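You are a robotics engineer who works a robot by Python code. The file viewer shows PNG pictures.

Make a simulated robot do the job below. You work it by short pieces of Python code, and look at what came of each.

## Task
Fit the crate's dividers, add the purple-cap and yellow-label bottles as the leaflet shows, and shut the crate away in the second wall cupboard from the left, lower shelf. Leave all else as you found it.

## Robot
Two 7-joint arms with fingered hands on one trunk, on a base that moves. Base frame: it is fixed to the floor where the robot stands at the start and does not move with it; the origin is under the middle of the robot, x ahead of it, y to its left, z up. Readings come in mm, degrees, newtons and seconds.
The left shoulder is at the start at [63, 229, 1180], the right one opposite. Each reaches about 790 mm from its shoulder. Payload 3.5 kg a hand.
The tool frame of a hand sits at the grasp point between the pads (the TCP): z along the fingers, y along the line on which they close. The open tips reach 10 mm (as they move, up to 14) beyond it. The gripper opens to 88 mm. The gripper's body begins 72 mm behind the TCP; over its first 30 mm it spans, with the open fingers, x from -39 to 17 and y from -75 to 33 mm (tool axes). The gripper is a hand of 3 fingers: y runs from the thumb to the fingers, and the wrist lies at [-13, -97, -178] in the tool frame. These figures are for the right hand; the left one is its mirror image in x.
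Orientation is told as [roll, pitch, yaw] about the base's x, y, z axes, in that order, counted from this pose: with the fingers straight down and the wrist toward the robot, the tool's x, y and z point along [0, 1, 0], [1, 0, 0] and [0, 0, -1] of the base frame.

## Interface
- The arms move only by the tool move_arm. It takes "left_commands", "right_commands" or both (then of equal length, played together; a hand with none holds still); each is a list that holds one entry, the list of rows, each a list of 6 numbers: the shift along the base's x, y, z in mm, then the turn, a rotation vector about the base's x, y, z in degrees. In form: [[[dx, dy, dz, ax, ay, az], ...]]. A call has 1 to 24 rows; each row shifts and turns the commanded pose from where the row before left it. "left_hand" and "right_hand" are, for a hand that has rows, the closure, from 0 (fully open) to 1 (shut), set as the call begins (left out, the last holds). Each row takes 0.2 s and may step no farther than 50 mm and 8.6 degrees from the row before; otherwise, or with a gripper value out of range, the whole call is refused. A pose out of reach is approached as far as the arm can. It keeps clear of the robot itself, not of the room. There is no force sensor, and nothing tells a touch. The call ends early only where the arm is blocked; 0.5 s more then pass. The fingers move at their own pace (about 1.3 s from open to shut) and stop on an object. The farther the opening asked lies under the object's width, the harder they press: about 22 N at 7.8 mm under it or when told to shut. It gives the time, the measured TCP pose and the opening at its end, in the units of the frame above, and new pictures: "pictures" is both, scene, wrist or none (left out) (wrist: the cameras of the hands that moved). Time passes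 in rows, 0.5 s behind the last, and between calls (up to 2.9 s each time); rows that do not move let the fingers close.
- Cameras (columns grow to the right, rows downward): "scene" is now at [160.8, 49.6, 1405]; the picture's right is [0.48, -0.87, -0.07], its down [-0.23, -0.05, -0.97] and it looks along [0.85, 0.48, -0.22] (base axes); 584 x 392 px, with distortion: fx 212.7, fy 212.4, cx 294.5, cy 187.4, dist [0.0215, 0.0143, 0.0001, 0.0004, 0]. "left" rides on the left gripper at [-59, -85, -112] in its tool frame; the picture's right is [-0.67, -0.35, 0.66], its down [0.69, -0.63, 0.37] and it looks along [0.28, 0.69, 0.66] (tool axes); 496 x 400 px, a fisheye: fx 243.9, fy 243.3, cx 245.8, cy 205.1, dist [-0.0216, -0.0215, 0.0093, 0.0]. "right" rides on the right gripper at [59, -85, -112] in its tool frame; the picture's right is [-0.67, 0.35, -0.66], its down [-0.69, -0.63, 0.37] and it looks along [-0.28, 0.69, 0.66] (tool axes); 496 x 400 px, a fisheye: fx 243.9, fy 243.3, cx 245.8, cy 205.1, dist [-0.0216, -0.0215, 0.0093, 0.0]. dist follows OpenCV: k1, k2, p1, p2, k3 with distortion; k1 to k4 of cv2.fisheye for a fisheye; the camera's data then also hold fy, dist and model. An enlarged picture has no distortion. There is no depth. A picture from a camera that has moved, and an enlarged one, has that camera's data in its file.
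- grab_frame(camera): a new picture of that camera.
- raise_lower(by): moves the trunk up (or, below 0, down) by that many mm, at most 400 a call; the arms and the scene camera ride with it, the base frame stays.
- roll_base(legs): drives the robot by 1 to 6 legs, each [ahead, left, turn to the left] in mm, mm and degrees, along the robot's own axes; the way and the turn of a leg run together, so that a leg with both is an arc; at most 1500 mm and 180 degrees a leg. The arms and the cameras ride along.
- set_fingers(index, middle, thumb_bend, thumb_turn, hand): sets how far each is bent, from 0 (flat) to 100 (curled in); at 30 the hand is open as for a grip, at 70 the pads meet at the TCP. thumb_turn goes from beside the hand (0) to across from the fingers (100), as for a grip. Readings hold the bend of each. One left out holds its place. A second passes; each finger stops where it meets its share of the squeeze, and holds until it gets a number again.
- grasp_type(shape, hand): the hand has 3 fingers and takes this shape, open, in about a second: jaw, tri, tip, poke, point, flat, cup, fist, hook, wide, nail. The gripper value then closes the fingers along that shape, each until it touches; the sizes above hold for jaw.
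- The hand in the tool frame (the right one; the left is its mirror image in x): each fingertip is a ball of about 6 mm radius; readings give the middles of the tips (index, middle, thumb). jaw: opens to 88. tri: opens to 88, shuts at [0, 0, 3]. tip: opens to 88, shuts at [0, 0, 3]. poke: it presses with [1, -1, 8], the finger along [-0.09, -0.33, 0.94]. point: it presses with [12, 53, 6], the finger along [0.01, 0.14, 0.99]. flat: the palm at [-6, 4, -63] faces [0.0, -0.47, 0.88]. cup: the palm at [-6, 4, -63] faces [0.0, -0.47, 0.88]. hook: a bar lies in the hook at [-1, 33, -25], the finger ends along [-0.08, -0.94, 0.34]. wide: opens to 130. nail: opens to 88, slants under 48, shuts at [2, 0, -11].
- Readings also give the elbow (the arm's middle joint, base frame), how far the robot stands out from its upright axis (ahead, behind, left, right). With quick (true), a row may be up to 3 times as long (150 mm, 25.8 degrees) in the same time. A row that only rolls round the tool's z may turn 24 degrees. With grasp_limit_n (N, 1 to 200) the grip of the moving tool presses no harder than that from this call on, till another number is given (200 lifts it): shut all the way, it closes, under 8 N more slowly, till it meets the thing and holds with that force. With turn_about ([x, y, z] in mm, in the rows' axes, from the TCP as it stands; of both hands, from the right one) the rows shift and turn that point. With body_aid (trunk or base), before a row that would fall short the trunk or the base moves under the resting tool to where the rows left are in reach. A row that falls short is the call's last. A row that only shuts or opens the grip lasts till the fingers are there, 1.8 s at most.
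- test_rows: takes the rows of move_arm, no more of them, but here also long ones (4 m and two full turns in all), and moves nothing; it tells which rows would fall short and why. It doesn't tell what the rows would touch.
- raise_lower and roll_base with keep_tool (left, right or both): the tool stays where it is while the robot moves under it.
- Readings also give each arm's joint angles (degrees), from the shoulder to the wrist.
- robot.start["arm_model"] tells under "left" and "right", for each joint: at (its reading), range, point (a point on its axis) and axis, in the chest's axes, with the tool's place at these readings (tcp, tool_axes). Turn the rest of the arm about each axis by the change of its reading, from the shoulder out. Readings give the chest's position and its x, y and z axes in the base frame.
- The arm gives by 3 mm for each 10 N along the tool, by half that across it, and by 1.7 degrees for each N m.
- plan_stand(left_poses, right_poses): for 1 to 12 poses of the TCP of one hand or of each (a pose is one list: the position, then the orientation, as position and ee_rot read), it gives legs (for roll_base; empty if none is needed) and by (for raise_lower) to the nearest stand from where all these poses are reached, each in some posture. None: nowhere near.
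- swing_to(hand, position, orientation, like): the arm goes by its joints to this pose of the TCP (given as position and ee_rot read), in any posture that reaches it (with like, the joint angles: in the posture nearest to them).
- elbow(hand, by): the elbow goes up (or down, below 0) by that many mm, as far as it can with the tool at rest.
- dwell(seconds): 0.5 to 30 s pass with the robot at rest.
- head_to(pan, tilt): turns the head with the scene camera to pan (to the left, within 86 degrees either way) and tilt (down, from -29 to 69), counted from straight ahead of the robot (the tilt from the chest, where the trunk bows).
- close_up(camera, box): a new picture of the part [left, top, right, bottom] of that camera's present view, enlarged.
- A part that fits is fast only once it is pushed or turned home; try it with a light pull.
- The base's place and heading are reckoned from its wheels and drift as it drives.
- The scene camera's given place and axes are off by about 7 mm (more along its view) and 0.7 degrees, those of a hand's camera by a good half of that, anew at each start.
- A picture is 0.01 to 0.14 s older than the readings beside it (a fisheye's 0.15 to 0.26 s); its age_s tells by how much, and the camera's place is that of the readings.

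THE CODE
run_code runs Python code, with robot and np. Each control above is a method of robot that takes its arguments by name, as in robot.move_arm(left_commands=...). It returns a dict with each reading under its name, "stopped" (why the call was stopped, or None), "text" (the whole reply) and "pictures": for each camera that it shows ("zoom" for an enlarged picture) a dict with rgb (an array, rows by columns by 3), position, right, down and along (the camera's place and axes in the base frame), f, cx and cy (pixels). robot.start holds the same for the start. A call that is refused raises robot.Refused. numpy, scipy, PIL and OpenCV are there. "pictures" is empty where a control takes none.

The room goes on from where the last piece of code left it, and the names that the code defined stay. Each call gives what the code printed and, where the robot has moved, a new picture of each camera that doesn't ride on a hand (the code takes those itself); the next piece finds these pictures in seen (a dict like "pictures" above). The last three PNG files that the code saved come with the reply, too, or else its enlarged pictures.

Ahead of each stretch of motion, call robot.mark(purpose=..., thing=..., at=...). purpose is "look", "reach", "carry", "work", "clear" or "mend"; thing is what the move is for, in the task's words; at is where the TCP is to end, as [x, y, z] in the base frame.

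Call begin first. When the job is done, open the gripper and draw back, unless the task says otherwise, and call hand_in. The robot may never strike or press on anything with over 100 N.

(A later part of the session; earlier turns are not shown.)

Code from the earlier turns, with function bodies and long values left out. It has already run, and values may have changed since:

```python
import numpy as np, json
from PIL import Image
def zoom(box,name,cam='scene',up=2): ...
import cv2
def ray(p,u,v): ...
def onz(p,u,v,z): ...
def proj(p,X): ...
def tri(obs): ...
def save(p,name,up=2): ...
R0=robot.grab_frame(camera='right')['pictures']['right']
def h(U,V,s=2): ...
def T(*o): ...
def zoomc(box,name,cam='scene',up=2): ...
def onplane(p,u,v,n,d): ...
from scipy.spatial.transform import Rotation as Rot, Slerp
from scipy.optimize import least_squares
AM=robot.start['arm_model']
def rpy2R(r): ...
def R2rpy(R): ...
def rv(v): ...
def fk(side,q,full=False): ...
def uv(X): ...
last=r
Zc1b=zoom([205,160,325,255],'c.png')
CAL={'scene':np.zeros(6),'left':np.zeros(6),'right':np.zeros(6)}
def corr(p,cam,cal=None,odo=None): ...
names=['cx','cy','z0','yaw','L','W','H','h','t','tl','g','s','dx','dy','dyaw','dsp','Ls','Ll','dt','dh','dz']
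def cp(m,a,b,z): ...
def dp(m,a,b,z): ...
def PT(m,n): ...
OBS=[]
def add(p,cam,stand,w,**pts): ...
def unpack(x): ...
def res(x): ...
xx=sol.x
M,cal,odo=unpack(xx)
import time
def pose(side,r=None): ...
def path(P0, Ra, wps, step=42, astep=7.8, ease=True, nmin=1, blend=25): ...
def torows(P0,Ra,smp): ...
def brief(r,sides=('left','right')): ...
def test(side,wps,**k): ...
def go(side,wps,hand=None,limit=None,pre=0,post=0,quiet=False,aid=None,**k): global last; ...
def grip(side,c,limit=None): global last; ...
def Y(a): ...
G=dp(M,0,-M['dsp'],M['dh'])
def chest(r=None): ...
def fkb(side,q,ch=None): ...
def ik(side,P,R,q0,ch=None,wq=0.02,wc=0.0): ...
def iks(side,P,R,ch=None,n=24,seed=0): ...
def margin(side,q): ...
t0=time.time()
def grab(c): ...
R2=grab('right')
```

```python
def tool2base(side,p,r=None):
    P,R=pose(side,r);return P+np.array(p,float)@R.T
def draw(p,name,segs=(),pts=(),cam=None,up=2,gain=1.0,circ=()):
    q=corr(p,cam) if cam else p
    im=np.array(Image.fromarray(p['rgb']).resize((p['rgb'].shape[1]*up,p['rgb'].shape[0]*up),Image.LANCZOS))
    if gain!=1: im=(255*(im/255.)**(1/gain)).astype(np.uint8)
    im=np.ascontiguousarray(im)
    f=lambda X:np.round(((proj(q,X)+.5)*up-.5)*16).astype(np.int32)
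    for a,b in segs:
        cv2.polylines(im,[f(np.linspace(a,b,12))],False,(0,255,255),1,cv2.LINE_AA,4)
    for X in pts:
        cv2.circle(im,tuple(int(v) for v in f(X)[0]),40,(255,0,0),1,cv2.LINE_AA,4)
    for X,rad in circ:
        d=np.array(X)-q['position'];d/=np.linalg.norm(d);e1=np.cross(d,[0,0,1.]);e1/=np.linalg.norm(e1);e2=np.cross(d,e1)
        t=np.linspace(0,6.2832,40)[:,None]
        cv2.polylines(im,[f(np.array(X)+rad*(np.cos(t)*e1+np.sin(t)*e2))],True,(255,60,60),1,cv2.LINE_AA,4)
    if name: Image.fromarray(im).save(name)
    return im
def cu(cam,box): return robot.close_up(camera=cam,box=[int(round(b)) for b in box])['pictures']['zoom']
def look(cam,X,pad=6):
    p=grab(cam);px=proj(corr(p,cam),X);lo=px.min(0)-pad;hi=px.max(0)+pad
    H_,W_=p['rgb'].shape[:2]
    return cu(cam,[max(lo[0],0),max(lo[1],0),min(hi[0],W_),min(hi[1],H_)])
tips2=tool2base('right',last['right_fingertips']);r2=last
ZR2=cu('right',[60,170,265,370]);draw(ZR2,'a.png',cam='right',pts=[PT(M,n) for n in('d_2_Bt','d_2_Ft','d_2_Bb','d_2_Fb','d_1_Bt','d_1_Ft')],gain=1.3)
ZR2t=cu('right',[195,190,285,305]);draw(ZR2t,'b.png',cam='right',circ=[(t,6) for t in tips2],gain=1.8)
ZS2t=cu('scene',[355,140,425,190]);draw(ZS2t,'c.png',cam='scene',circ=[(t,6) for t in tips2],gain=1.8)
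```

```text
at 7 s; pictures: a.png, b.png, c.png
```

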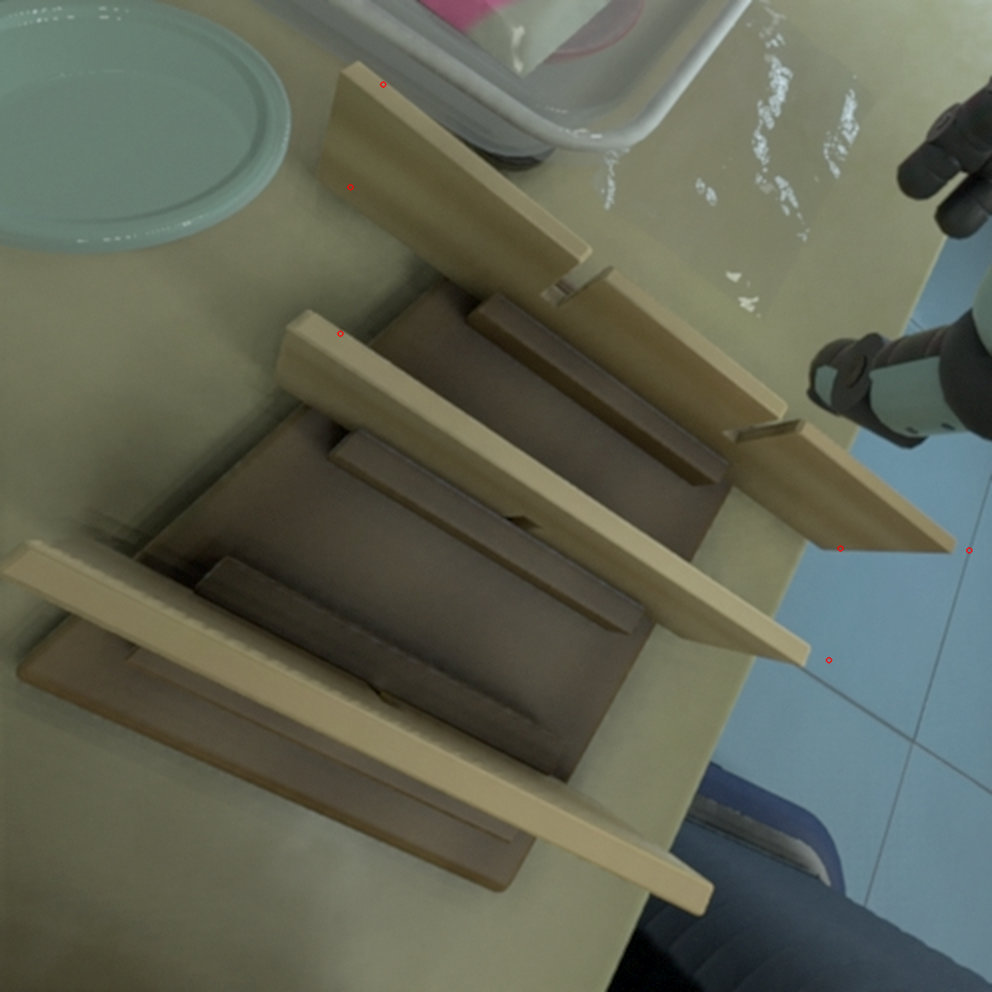

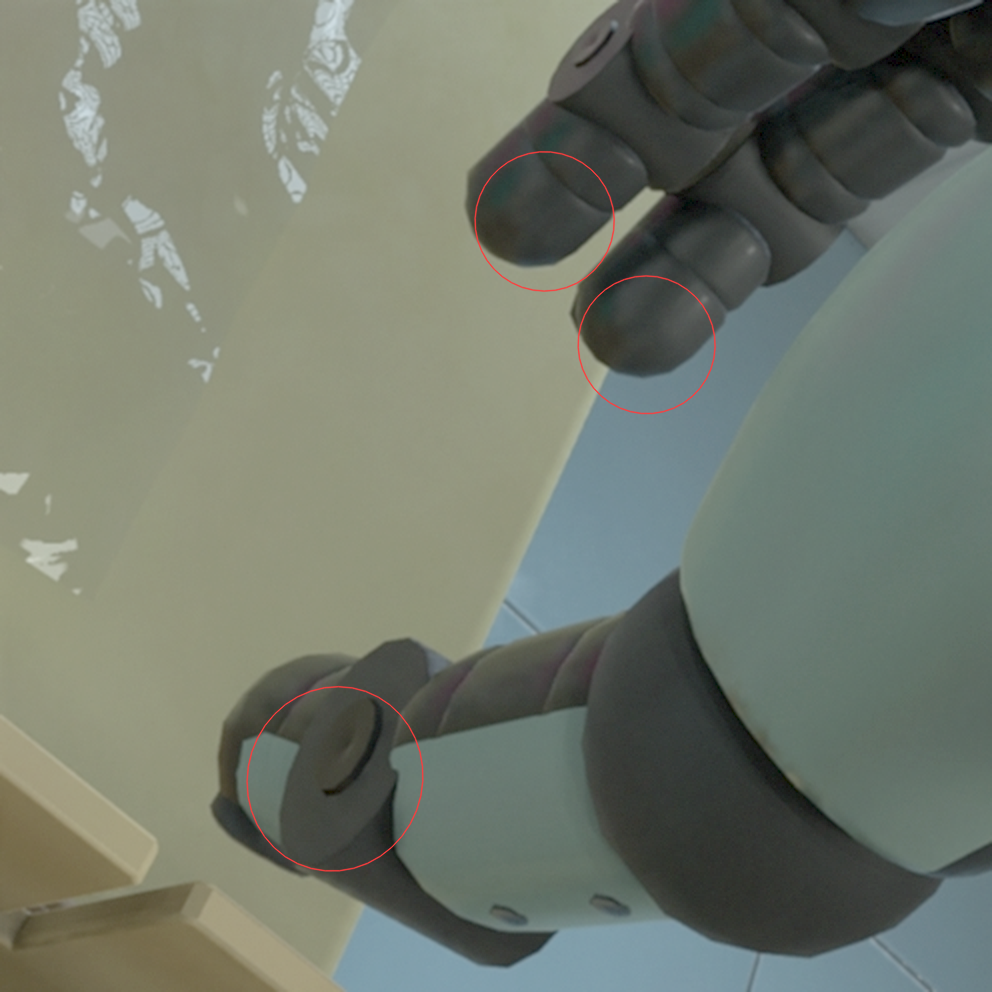

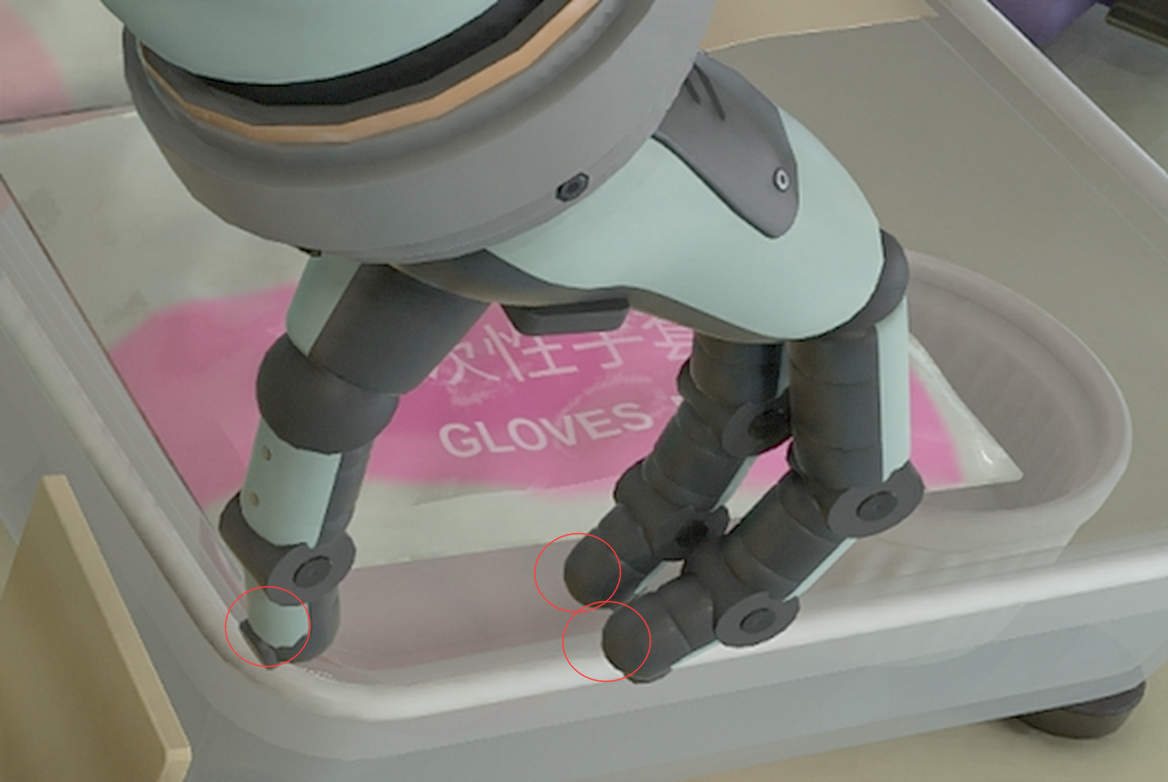

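```python
add(ZR2,'right',1,.7,d_2_Bt=(350,66),d_2_Ft=(953,547),d_1_Bt=(298,319),d_1_Ft=(807,656),d_0_Bt=(14,557),d_0_Ft=(708,901))
def addk(p,cam,w,X,U,V): OBS.append((p,cam,1,w,np.array(X),h(U,V)))
for t,px in zip(tips2,[(533,198),(645,308),(315,745)]): addk(ZR2t,'right',.13,t,*px)
for t,px in zip(tips2,[(605,570),(645,640),(298,622)]): addk(ZS2t,'scene',.2,t,*px)
OBS=[o for o in OBS if not(o[2]==0 and o[1]!='scene')]
def solve(show=True):
    global xx,M,CAL,odo
    sol=least_squares(res,xx,loss='soft_l1');xx=sol.x;M,CAL,odo=unpack(xx)
    sd=np.sqrt(np.diag(np.linalg.inv(sol.jac.T@sol.jac)))
    print({k:(round(float(v),2),round(float(s_),2)) for k,v,s_ in zip(names,xx,sd)})
    print({k:v.round(2).tolist() for k,v in CAL.items()},odo)
    rr=res(xx)[:2*len(OBS)].reshape(-1,2);print(np.sqrt((rr**2).mean()))
    for o,e in zip(OBS,rr):
        if np.hypot(*e)>2: print(o[1],o[2],o[4],e)
solve()
q=corr(ZR2,'right');zt=M['z0']+M['dz']+M['dh']
print('thick',np.linalg.norm(onz(q,*h(714,888),zt)-onz(q,*h(702,916),zt)),np.linalg.norm(onz(q,*h(309,309),zt)-onz(q,*h(287,329),zt)),np.linalg.norm(onz(q,*h(359,61),zt)-onz(q,*h(341,72),zt)))
for px in [(592,251),(611,267),(786,409),(801,420)]:
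    X=onz(q,*h(*px),zt);print((X-dp(M,0,0,0))@rv([0,0,M['dyaw']]))
```

```text
{'cx': (908.57, 0.71), 'cy': (240.86, 0.7), 'z0': (819.6, 1.21), 'yaw': (14.72, 0.13), 'L': (240.85, 0.54), 'W': (161.45, 0.52), 'H': (139.35, 0.42), 'h': (65.33, 0.37), 't': (7.46, 0.2), 'tl': (0.7, 0.31), 'g': (6.49, 0.29), 's': (74.19, 0.33), 'dx': (935.97, 0.55), 'dy': (9.76, 0.57), 'dyaw': (12.34, 0.14), 'dsp': (48.28, 0.3), 'Ls': (149.47, 0.64), 'Ll': (224.45, 0.87), 'dt': (4.0, 0.1), 'dh': (76.96, 0.47), 'dz': (11.06, 0.65), 'da0': (-0.2, 0.32), 'da2': (0.34, 0.38), 'db2': (-0.24, 0.48)}
{'scene': [-2.8, -0.25, 1.2, -0.2, -0.11, -0.24], 'left': [-5.17, 0.93, 0.44, -0.0, -0.14, -0.02], 'right': [1.17, 1.94, 1.28, -0.14, -0.08, 0.16]} [-3.1  5.4 -0.3]
0.7739058331020682
scene 1 wall_FL [-4.   0.2]
right 1 top_FL_o [ 0.2 -2.3]
right 1 top_FL_i [-0.1 -2.8]
left 1 bot_FL_o [-1.1  2.9]
left 1 top_FR_i [-2.   0.3]
left 1 d_0_Bt [ 1.5 -1.7]
thick 4.5809123300333106 5.0789758323713885 4.853490102448194
[ 40.2 -50.2  77. ]
[ 33.5 -50.   77. ]
[-33.8 -49.1  77. ]
[-40.  -49.3  77. ]
at 7 s; pictures: none, as the robot has not moved
```

```python
G=dp(M,0,-48.0,M['dh']-14);Rg=Y(M['dyaw']-90)
print(G)
go('right',[(G-Rg@np.array([-1.0,0,0]),Rg)],step=30)
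r3a=last
R3a=grab('right')
grip('right',1.0)
R3=grab('right');save(R3,'a.png')
Z3=zoom([300,150,410,260],'b.png')
```

```text
[946.2 -37.1 893.6]
t 9.4 stopped: None
  right [946.2, -37.3, 896.3] [-0.1, -0.1, -77.6] gap 38.4 q [100.6, 58.7, -106.8, 106.6, -137.0, 115.6, -58.4] elb [836.0, -184.6, 1216.4]
  chest [435.0, 118.4, 1149.2] base [419.3, 117.3, 14.6]
t 11.3 stopped: None
  right [946.2, -37.5, 896.2] [-0.1, -0.1, -77.6] gap 0.1 q [100.6, 58.7, -106.8, 106.6, -137.0, 115.6, -58.4] elb [836.0, -184.6, 1216.4]
  chest [434.9, 118.3, 1149.2] base [419.3, 117.3, 14.6]
  tips [[5.2, 2.8, 3.4], [-9.3, 3.9, 3.9], [0.6, -8.2, 2.9]] [68.0, 71.0, 69.0, 100.0]
at 11 s; pictures: scene, a.png, b.png
```

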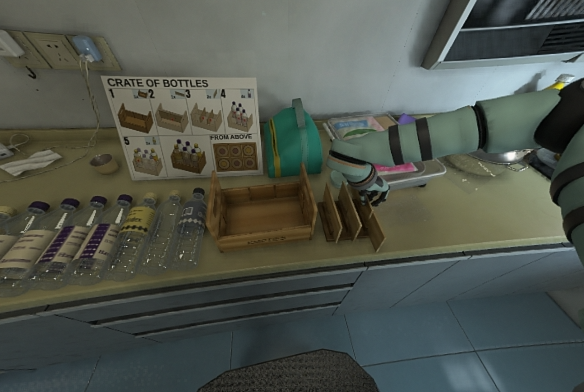

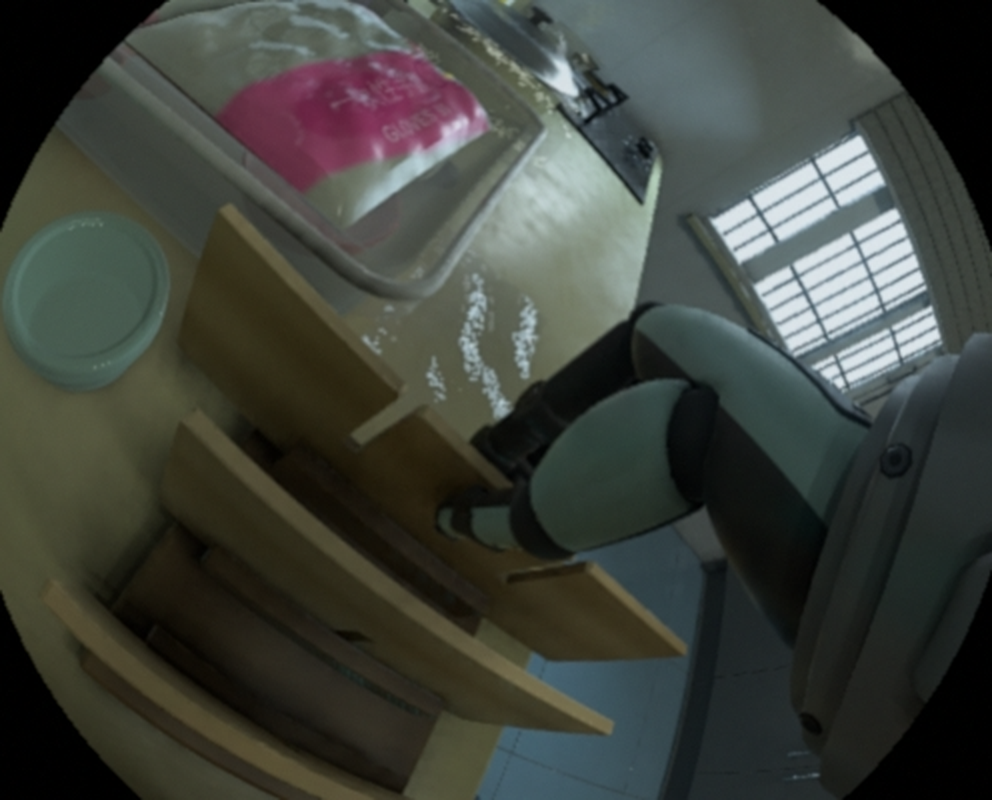

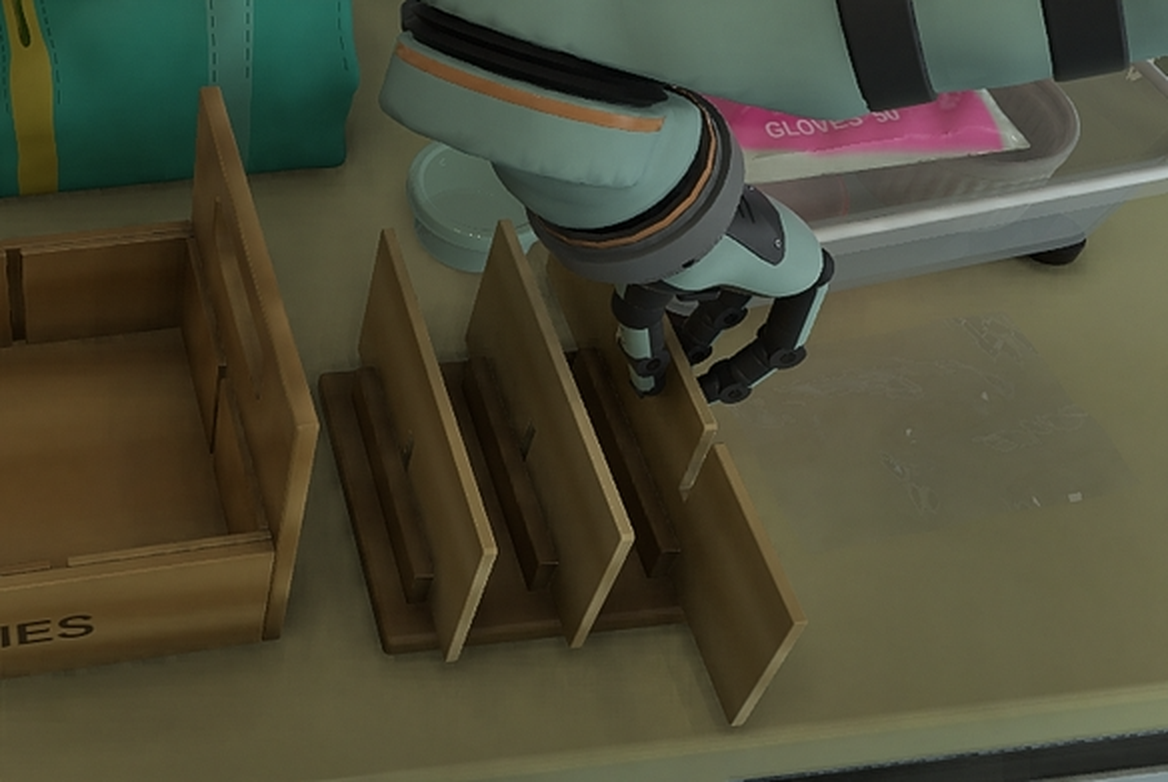

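```python
P,R=pose('right')
Cc=cp(M,2.4,0,0)
robot.mark(purpose='carry',thing='long divider',at=[Cc[0],Cc[1],893])
go('right',[(P+[0,0,60],R),(P+[0,5,150],rv([0,0,10])@R),([Cc[0],Cc[1],1046],Y(M['yaw']))],step=38)
print(last['right_fingertips'])
R4=grab('right');save(R4,'a.png')
Z4=zoom([180,90,360,260],'b.png')
L4=grab('left');save(L4,'c.png')
```

```text
t 15.4 stopped: None
  right [910.3, 240.9, 1047.6] [0.0, 0.0, 14.8] gap 0.1 q [118.7, 42.2, -91.6, 105.6, -131.9, 87.6, -112.1] elb [826.2, -78.6, 1288.3]
  chest [435.8, 118.6, 1146.0] base [419.3, 117.3, 14.6]
[[5.9, 4.4, 4.1], [-9.8, 4.1, 2.9], [-0.4, -6.9, 2.5]]
at 15 s; pictures: scene, a.png, b.png, c.png
```

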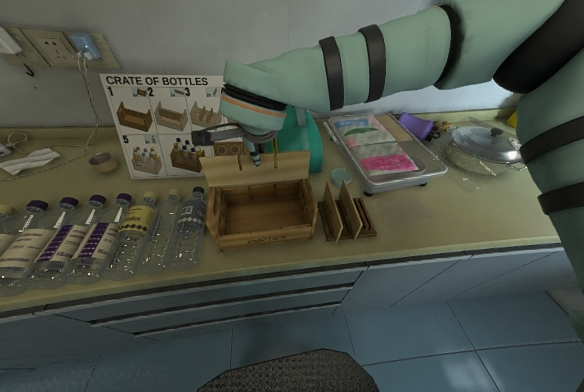

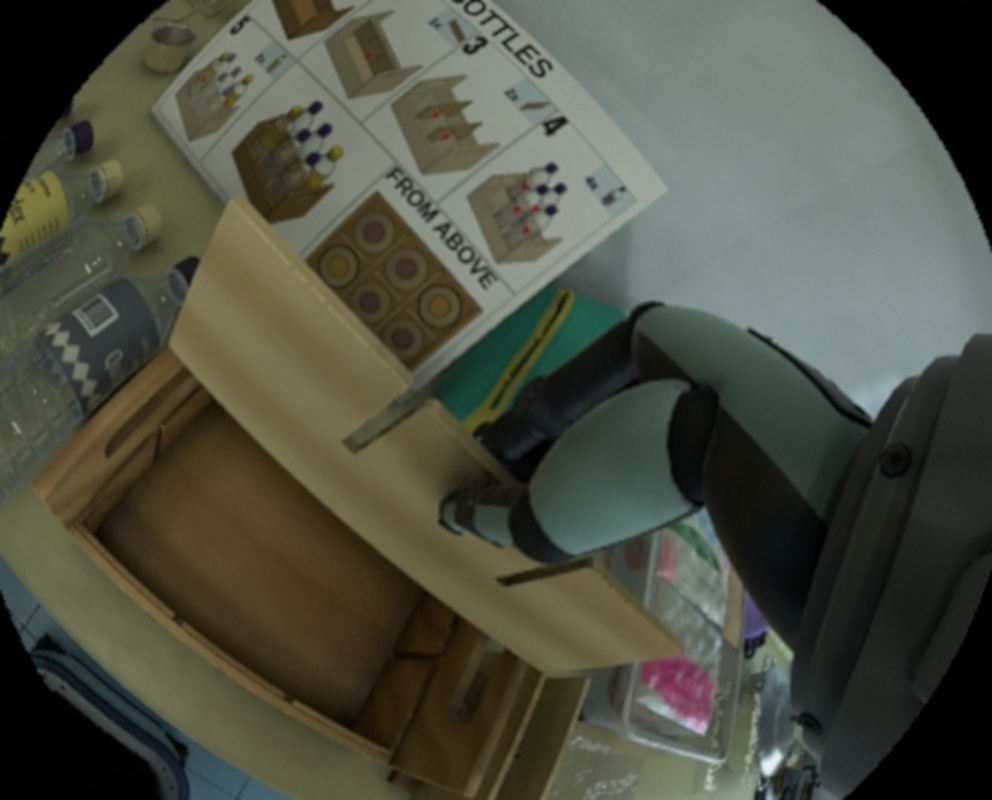

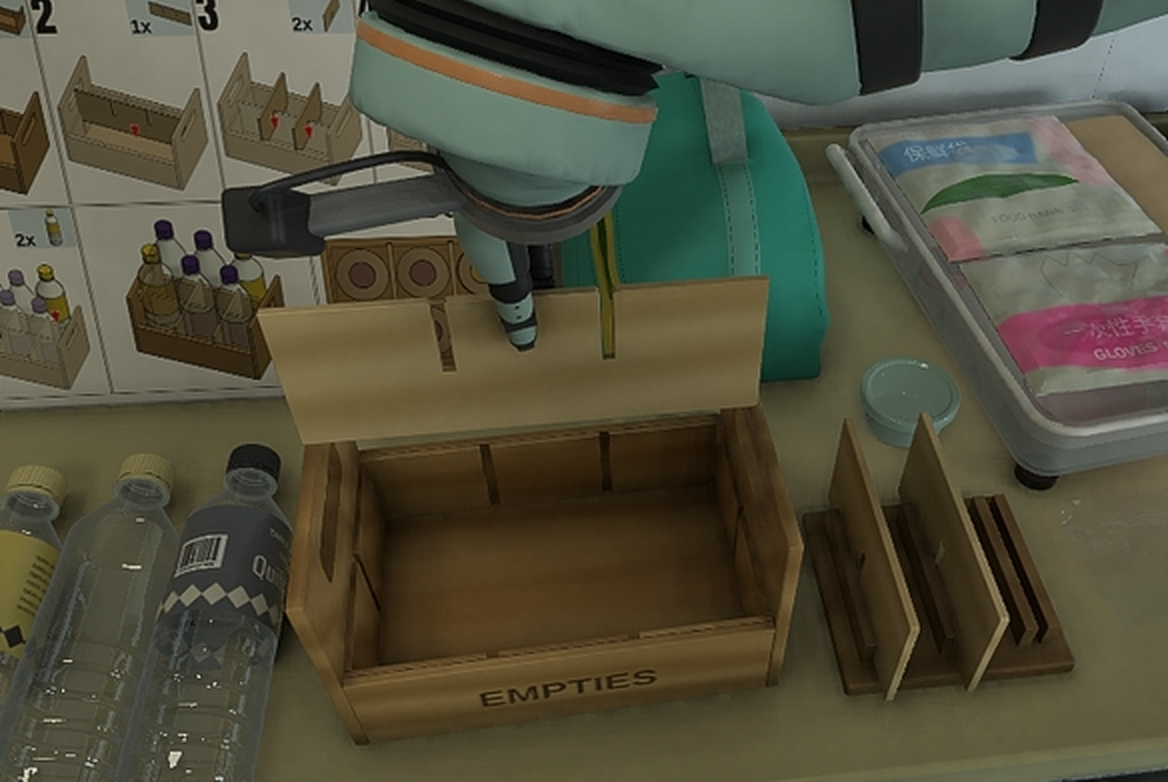

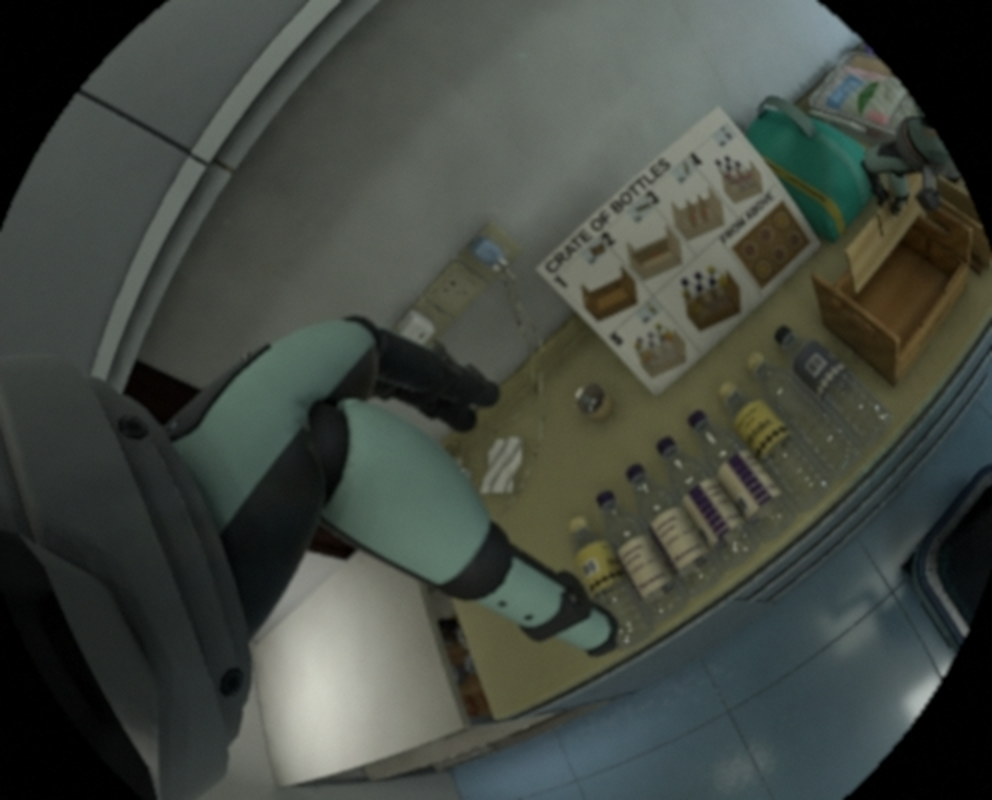

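```python
r4=last
ZS4=cu('scene',[203,146,318,215]);draw(ZS4,'a.png',gain=1.4)
ZR4=cu('right',[15,90,230,305]);draw(ZR4,'b.png',gain=1.4)
ZR4b=cu('right',[165,250,350,398]);draw(ZR4b,'c.png',gain=1.4)
```

```text
at 15 s; pictures: a.png, b.png, c.png
```

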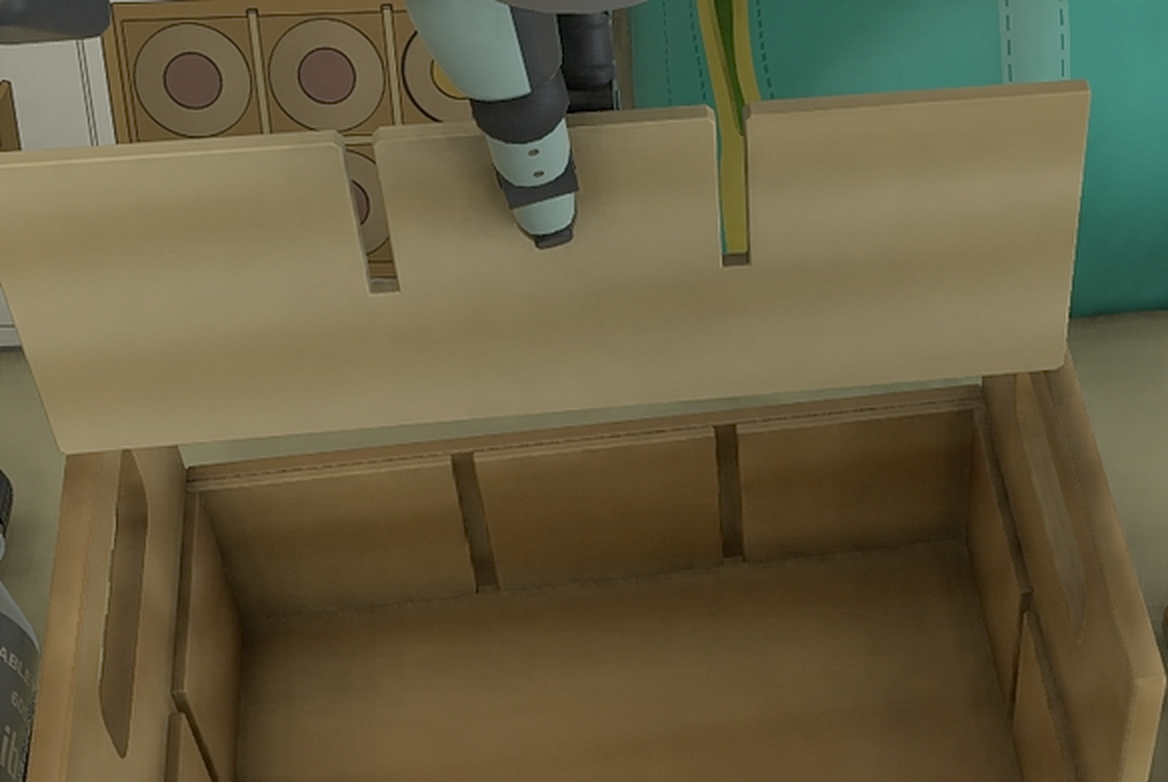

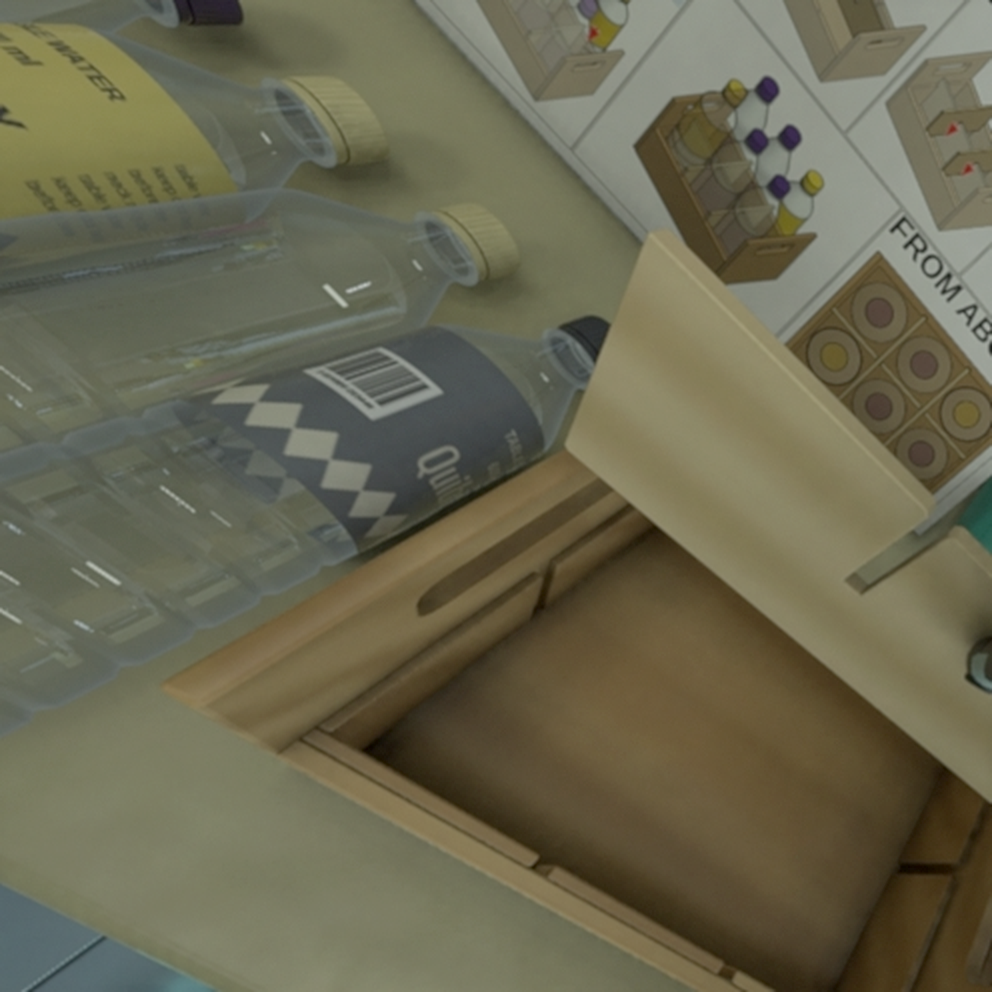

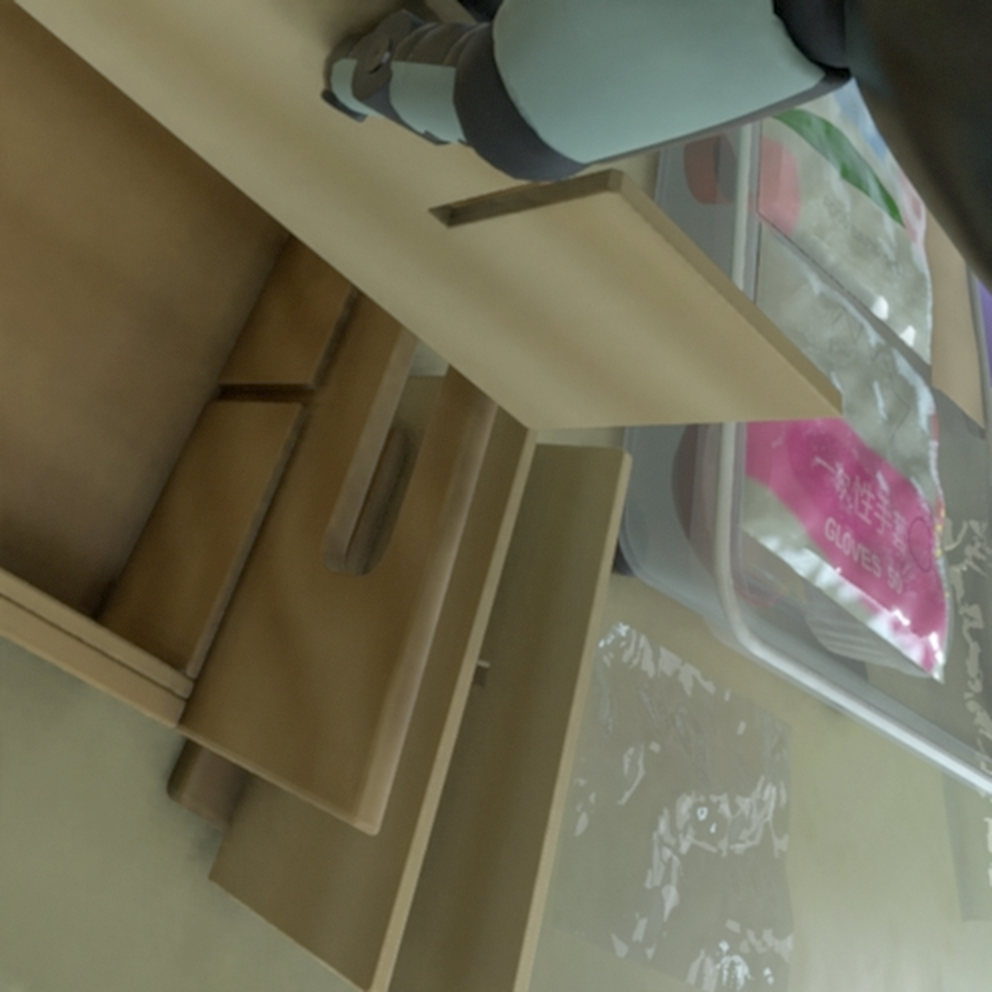

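```python
_PT0=PT
def PT(m,n):
    k=n.split('_');sg={'L':1,'R':-1,'F':-1,'B':1}
    if k[0]=='gr': return cp(m,sg[k[1][0]]*m['Wi']/2,sg[k[1][1]]*m['s']/2+sg[k[2]]*m['g']/2,m['h'])
    if k[0]=='eg': return cp(m,sg[k[2]]*m['g']/2,sg[k[1]]*m['Li']/2,m['h'])
    if k[0]=='h':  # held long divider, near face; origin: middle of its bottom edge
        if k[1][0] in 'TB': loc=[-m['dt']/2,sg[k[1][1]]*m['Ll']/2,m['dh'] if k[1][0]=='T' else 0]
        else: loc=[-m['dt']/2,sg[k[1][1]]*m['s']/2+sg[k[2]]*m['sw']/2,m['sz']]
        return cp(m,*(np.array([m['ha'],m['hb'],m['hz']])+rv([m['hr'],m['hp'],m['hy']])@np.array(loc)))
    return _PT0(m,n)
def addpar(**k):
    global xx
    n=len(names);xx=np.r_[xx[:n],list(k.values()),xx[n:]];names.extend(k.keys())
addpar(Wi=145,Li=220,sw=6.5,sz=38,ha=-10,hb=0,hz=160,hr=0,hp=10,hy=0)
add(ZS4,'scene',1,1,h_TR=(1090,92),h_BL=(63,454),h_BR=(1064,369),h_sL_L=(370,294),h_sL_R=(400,292),h_sR_L=(723,267),h_sR_R=(750,265),gr_BL_L=(451,458),gr_BL_R=(474,456),gr_BR_L=(713,431),gr_BR_R=(737,429),eg_L_B=(185,695),eg_L_F=(181,713),eg_R_B=(1021,594),eg_R_F=(1027,612),top_FR_i=(1133,681),top_FR_o=(1165,678))
add(Z4,'scene',1,1,h_TL=(258,314))
add(ZR4,'right',1,1,h_TL=(649,234),h_BL=(564,445),h_sL_L=(846,579),h_sL_R=(861,595),top_FL_o=(161,687),top_FL_i=(196,708),wall_FL=(281,754),eg_L_F=(544,574),eg_L_B=(557,567),gr_FL_L=(540,857),gr_FL_R=(555,866),gr_FR_L=(724,962),gr_FR_R=(736,969),eg_R_B=(952,866),eg_R_F=(948,876))
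add(ZR4b,'right',1,1,h_TR=(841,416),h_BR=(528,429),h_sR_L=(429,210),h_sR_R=(446,227),eg_R_B=(310,387),eg_R_F=(302,404),wall_FR=(177,726),top_FR_i=(357,826),top_FR_o=(378,836))
OBS=[o for o in OBS if not(o[4]=='wall_FL' and o[0] is Zc1b)] if False else [o for o in OBS if not(isinstance(o[4],str) and o[4]=='wall_FL' and o[0] is Zc1b)]
# every picture stop gets its own small pose error
PG={}
def grp(p,cam): return (cam,)+tuple(np.round(p['position']/4))
def res(x):
    m,cal,odo=unpack(x);out=[];cache={};n0=len(names)+21
    for p,cam,stand,w,n,px in OBS:
        if id(p) not in cache:
            j=PG[id(p)];c2={cam:cal[cam]+x[n0+6*j:n0+6*j+6]}
            cache[id(p)]=corr(p,cam,c2,odo if stand==0 else None)
        X=PT(m,n) if isinstance(n,str) else n
        out+=list(w*(proj(cache[id(p)],X)[0]-px)/0.8)
    out+=list(cal['scene']/np.array([4,4,6,.45,.45,.45]))
    for c in('left','right'): out+=list(cal[c]/np.array([2.5,2.5,3.5,.27,.27,.27]))
    out+=list(odo/np.array([10,10,1.]))
    out+=[(m['dt']-5)/.1,(m['tl']-3)/2]
    out+=list((x[n0:].reshape(-1,6)/np.array([.5,.5,.5,.07,.07,.07])).ravel())
    return np.array(out)
GK=[]
def regroup():
    global xx
    for o in OBS:
        p,cam=o[0],o[1]
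        if id(p) in PG: continue
        for j,(c,pos,al) in enumerate(GK):
            if c==cam and np.linalg.norm(pos-p['position'])<0.05 and np.linalg.norm(al-p['along'])<1e-4: PG[id(p)]=j;break
        else: GK.append((cam,p['position'],p['along']));PG[id(p)]=len(GK)-1;xx=np.r_[xx,np.zeros(6)]
regroup();print(len(GK));t0=time.time();solve();print(time.time()-t0)
```

```text
8
{'cx': (908.24, 0.75), 'cy': (240.13, 0.69), 'z0': (819.95, 1.39), 'yaw': (14.73, 0.15), 'L': (240.14, 0.62), 'W': (161.17, 0.5), 'H': (139.2, 0.5), 'h': (65.13, 0.39), 't': (7.29, 0.18), 'tl': (3.0, 2.0), 'g': (6.16, 0.22), 's': (74.07, 0.27), 'dx': (935.55, 0.59), 'dy': (9.49, 0.66), 'dyaw': (12.41, 0.16), 'dsp': (48.15, 0.3), 'Ls': (148.94, 0.59), 'Ll': (223.84, 0.69), 'dt': (5.0, 0.1), 'dh': (77.04, 0.38), 'dz': (10.93, 0.58), 'da0': (-0.17, 0.32), 'da2': (0.28, 0.35), 'db2': (-0.25, 0.48), 'Wi': (144.62, 0.52), 'Li': (218.19, 0.71), 'sw': (5.76, 0.31), 'sz': (38.21, 0.37), 'ha': (-2.44, 0.37), 'hb': (0.74, 0.22), 'hz': (162.86, 0.71), 'hr': (0.99, 0.17), 'hp': (4.24, 0.31), 'hy': (-0.5, 0.15)}
{'scene': [-2.44, -0.96, 2.01, -0.28, -0.1, -0.25], 'left': [-3.66, 0.65, 0.45, -0.01, -0.14, -0.04], 'right': [0.72, 1.99, 2.32, -0.22, -0.1, 0.06]} [-2.3  4.7 -0.3]
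0.8727303915885799
right 1 top_FL_i [-0.4 -2.4]
left 1 bot_FL_o [-1.   2.8]
left 1 top_FR_i [-2.1  0.3]
left 1 d_0_Bt [ 1.6 -1.6]
scene 1 gr_BL_L [0.2 2.7]
scene 1 gr_BL_R [-0.3  2.4]
scene 1 gr_BR_L [1.3 2. ]
right 1 top_FL_i [ 2.4 -0.6]
right 1 wall_FL [-2.3 -1.1]
right 1 gr_FR_R [0.6 2.4]
right 1 eg_R_B [ 3.9 -1.6]
right 1 eg_R_F [2.9 0.2]
right 1 top_FR_i [-2.3 -2.5]
23.596385717391968
at 15 s; pictures: none, as the robot has not moved
```

```python
def crateR(m): return rv([0,0,m['yaw']])
def inhand(side,m,Pd,Rd,r=None):
    P,R=pose(side,r);return R.T@(Pd-P),R.T@Rd
def toolfor(ih,Pd,Rd):
    R=Rd@ih[1].T;return Pd-R@ih[0],R
IH=inhand('right',M,cp(M,M['ha'],M['hb'],M['hz']),crateR(M)@rv([M['hr'],M['hp'],M['hy']]),r4)
print(IH[0])
def boxsegs(P,R,lo,hi):
    c=lambda i,j,k:P+R@np.array([(lo,hi)[i][0],(lo,hi)[j][1],(lo,hi)[k][2]])
    S=[]
    for a in(0,1):
        for b in(0,1): S+=[(c(0,a,b),c(1,a,b)),(c(a,0,b),c(a,1,b)),(c(a,b,0),c(a,b,1))]
    return S
def held(side,ih,r=None):
    P,R=pose(side,r);return P+R@ih[0],R@ih[1]
def cratepts(m): return [PT(m,n) for n in ['eg_L_F','eg_L_B','eg_R_F','eg_R_B']+['gr_%s%s_%s'%(a,b,c) for a in'FB' for b in'LR' for c in'LR']+['top_%s%s_%s'%(a,b,c) for a in'FB' for b in'LR' for c in'io']]
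def longpts(P,R,m): return [P+R@np.array([-2.5,b*m['Ll']/2,z]) for b in(1,-1) for z in(0,m['dh'])]
go('right',[toolfor(IH,cp(M,0,0,145),crateR(M))],step=15,astep=3)
Pd,Rd=held('right',IH);print((Pd-cp(M,0,0,0))@crateR(M),Rot.from_matrix(crateR(M).T@Rd).as_rotvec(degrees=True))
pts=cratepts(M)+longpts(Pd,Rd,M)
ZS5=look('scene',pts,3);draw(ZS5,'a.png',cam='scene',pts=pts,gain=1.4)
ZR5=look('right',longpts(Pd,Rd,M)[:2]+[PT(M,'eg_L_F'),PT(M,'top_FL_o')],10);draw(ZR5,'b.png',cam='right',pts=pts,gain=1.4)
ZR5b=look('right',longpts(Pd,Rd,M)[2:]+[PT(M,'eg_R_F'),PT(M,'top_FR_i')],10);draw(ZR5b,'c.png',cam='right',pts=pts,gain=1.4)
```

```text
[ 0.5 -4.6 64.8]
t 16.4 stopped: None
  right [910.0, 240.3, 1028.3] [-0.7, -4.0, 15.2] gap 0.1 q [118.2, 41.3, -94.2, 109.2, -138.7, 87.7, -106.2] elb [829.2, -74.3, 1286.1]
  chest [435.7, 118.7, 1146.0] base [419.3, 117.3, 14.6]
[  1.7  -0.6 143.4] [ 0.3  0.2 -0.1]
at 16 s; pictures: scene, a.png, b.png, c.png
```

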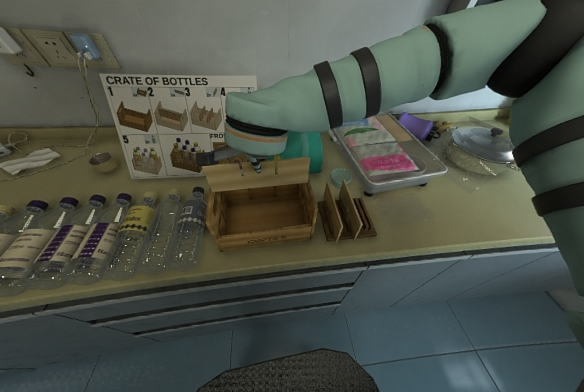

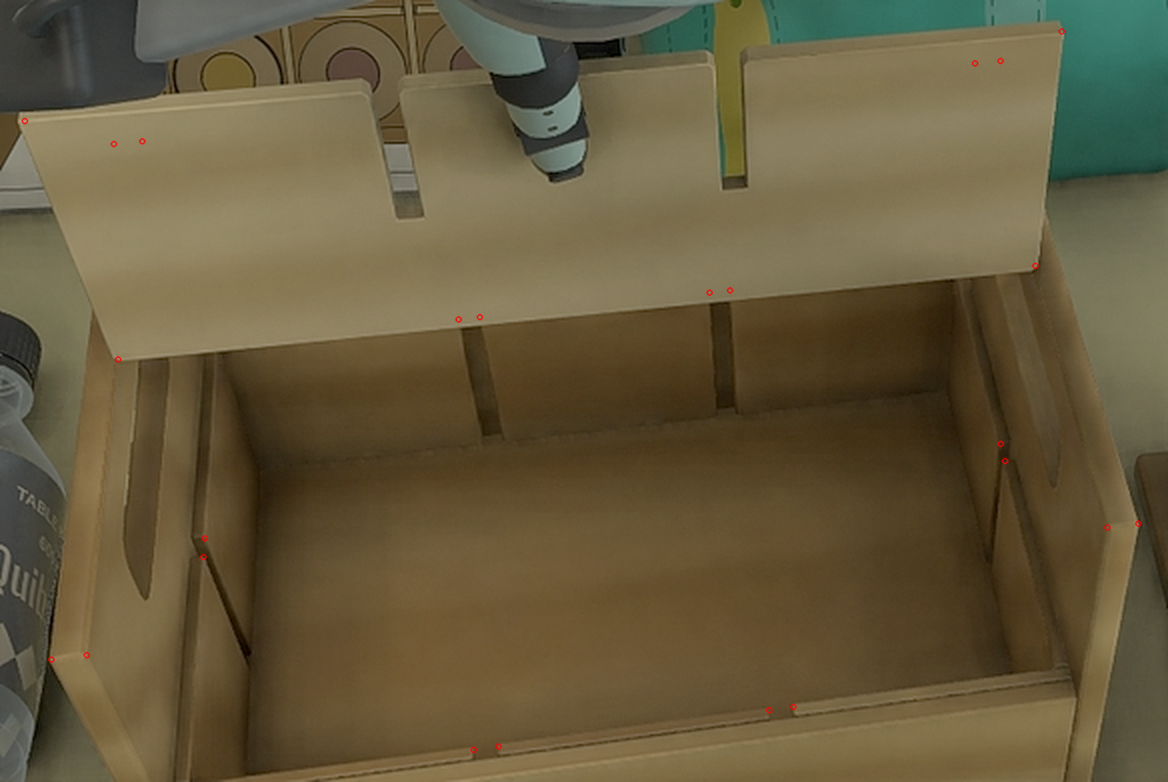

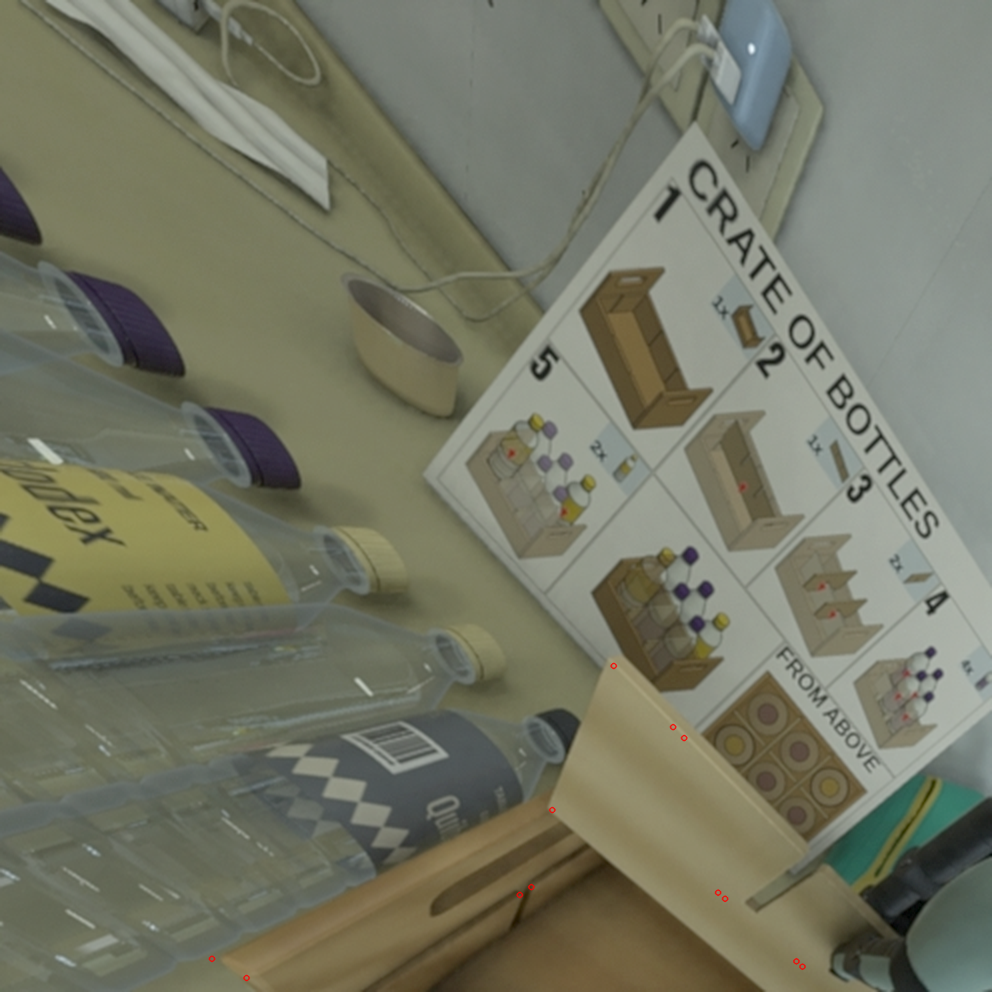

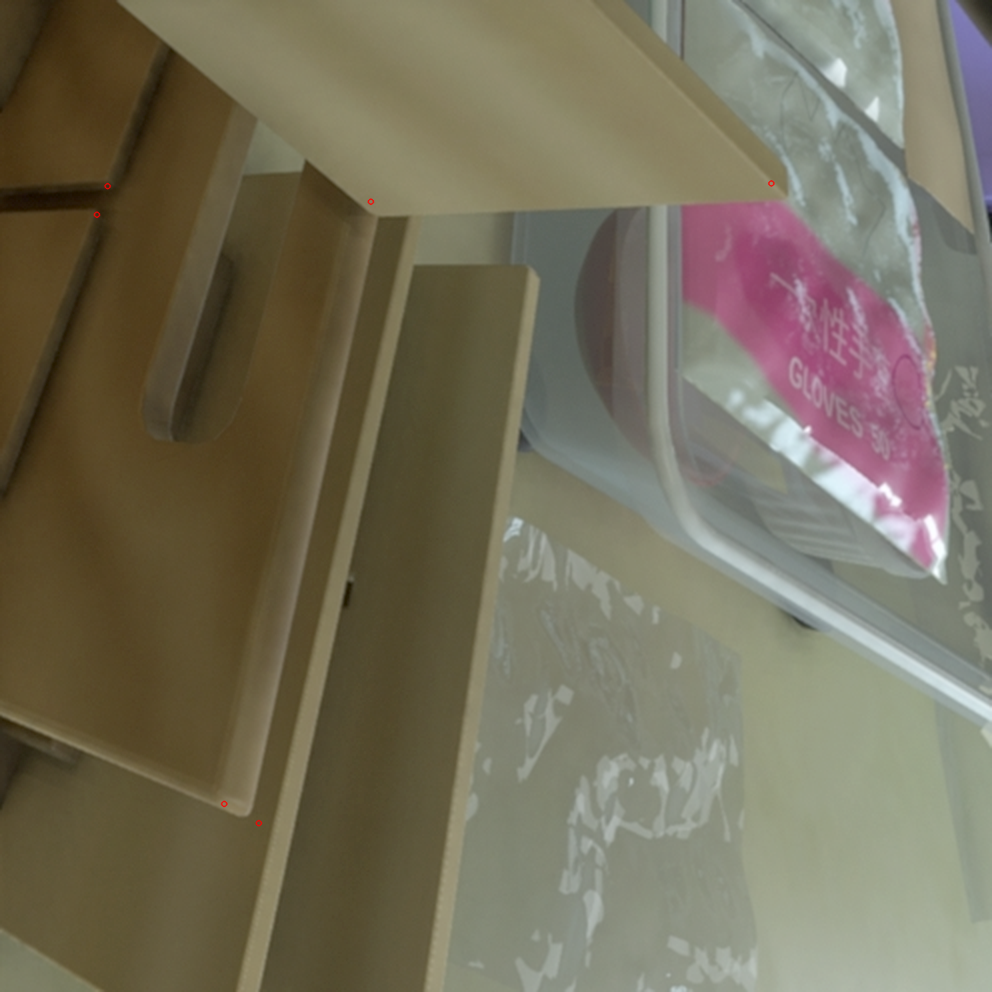

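```python
r=robot.grab_frame(camera='right');print(r.keys());print(r['text'])
R5=r['pictures']['right']
def camtool(p,r,side='right'):
    P,R=pose(side,r);A=np.stack([p['right'],p['down'],p['along']],1);return R.T@(p['position']-P),R.T@A
np.set_printoptions(precision=3)
for p,rr in [(R0,robot.start),(R2,r2),(R4,r4),(ZR4,r4),(R5,last),(ZR5,last),(ZR5b,last)]:
    a,b=camtool(p,rr);print(a,b[:,2],p['position'])
np.set_printoptions(precision=1)
a=R4['rgb'].mean(2);b=R5['rgb'].mean(2)
im=np.stack([a,b,b],2).clip(0,255)
Image.fromarray((255*(im/255)**.7).astype(np.uint8)).resize((1488,1200),Image.LANCZOS).save('a.png')
```

```text
dict_keys(['stopped', 'text', 'taken', 'pictures'])
taken
[  60.255  -84.606 -113.005] [-0.282  0.694  0.663] [ 387.1   72.2 1431.5]
[  58.467  -84.844 -111.597] [-0.283  0.694  0.662] [ 981.4   53.9 1105.8]
[  59.701  -84.245 -110.3  ] [-0.284  0.694  0.661] [ 813.6  277.1 1157.9]
[  59.701  -84.245 -110.3  ] [-0.284  0.694  0.661] [ 813.6  277.1 1157.9]
[  61.007  -85.841 -112.313] [-0.289  0.692  0.662] [ 803.5  276.  1133.6]
[  61.007  -85.841 -112.313] [-0.289  0.692  0.662] [ 803.5  276.  1133.6]
[  61.007  -85.841 -112.313] [-0.289  0.692  0.662] [ 803.5  276.  1133.6]
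at 16 s; pictures: a.png
```

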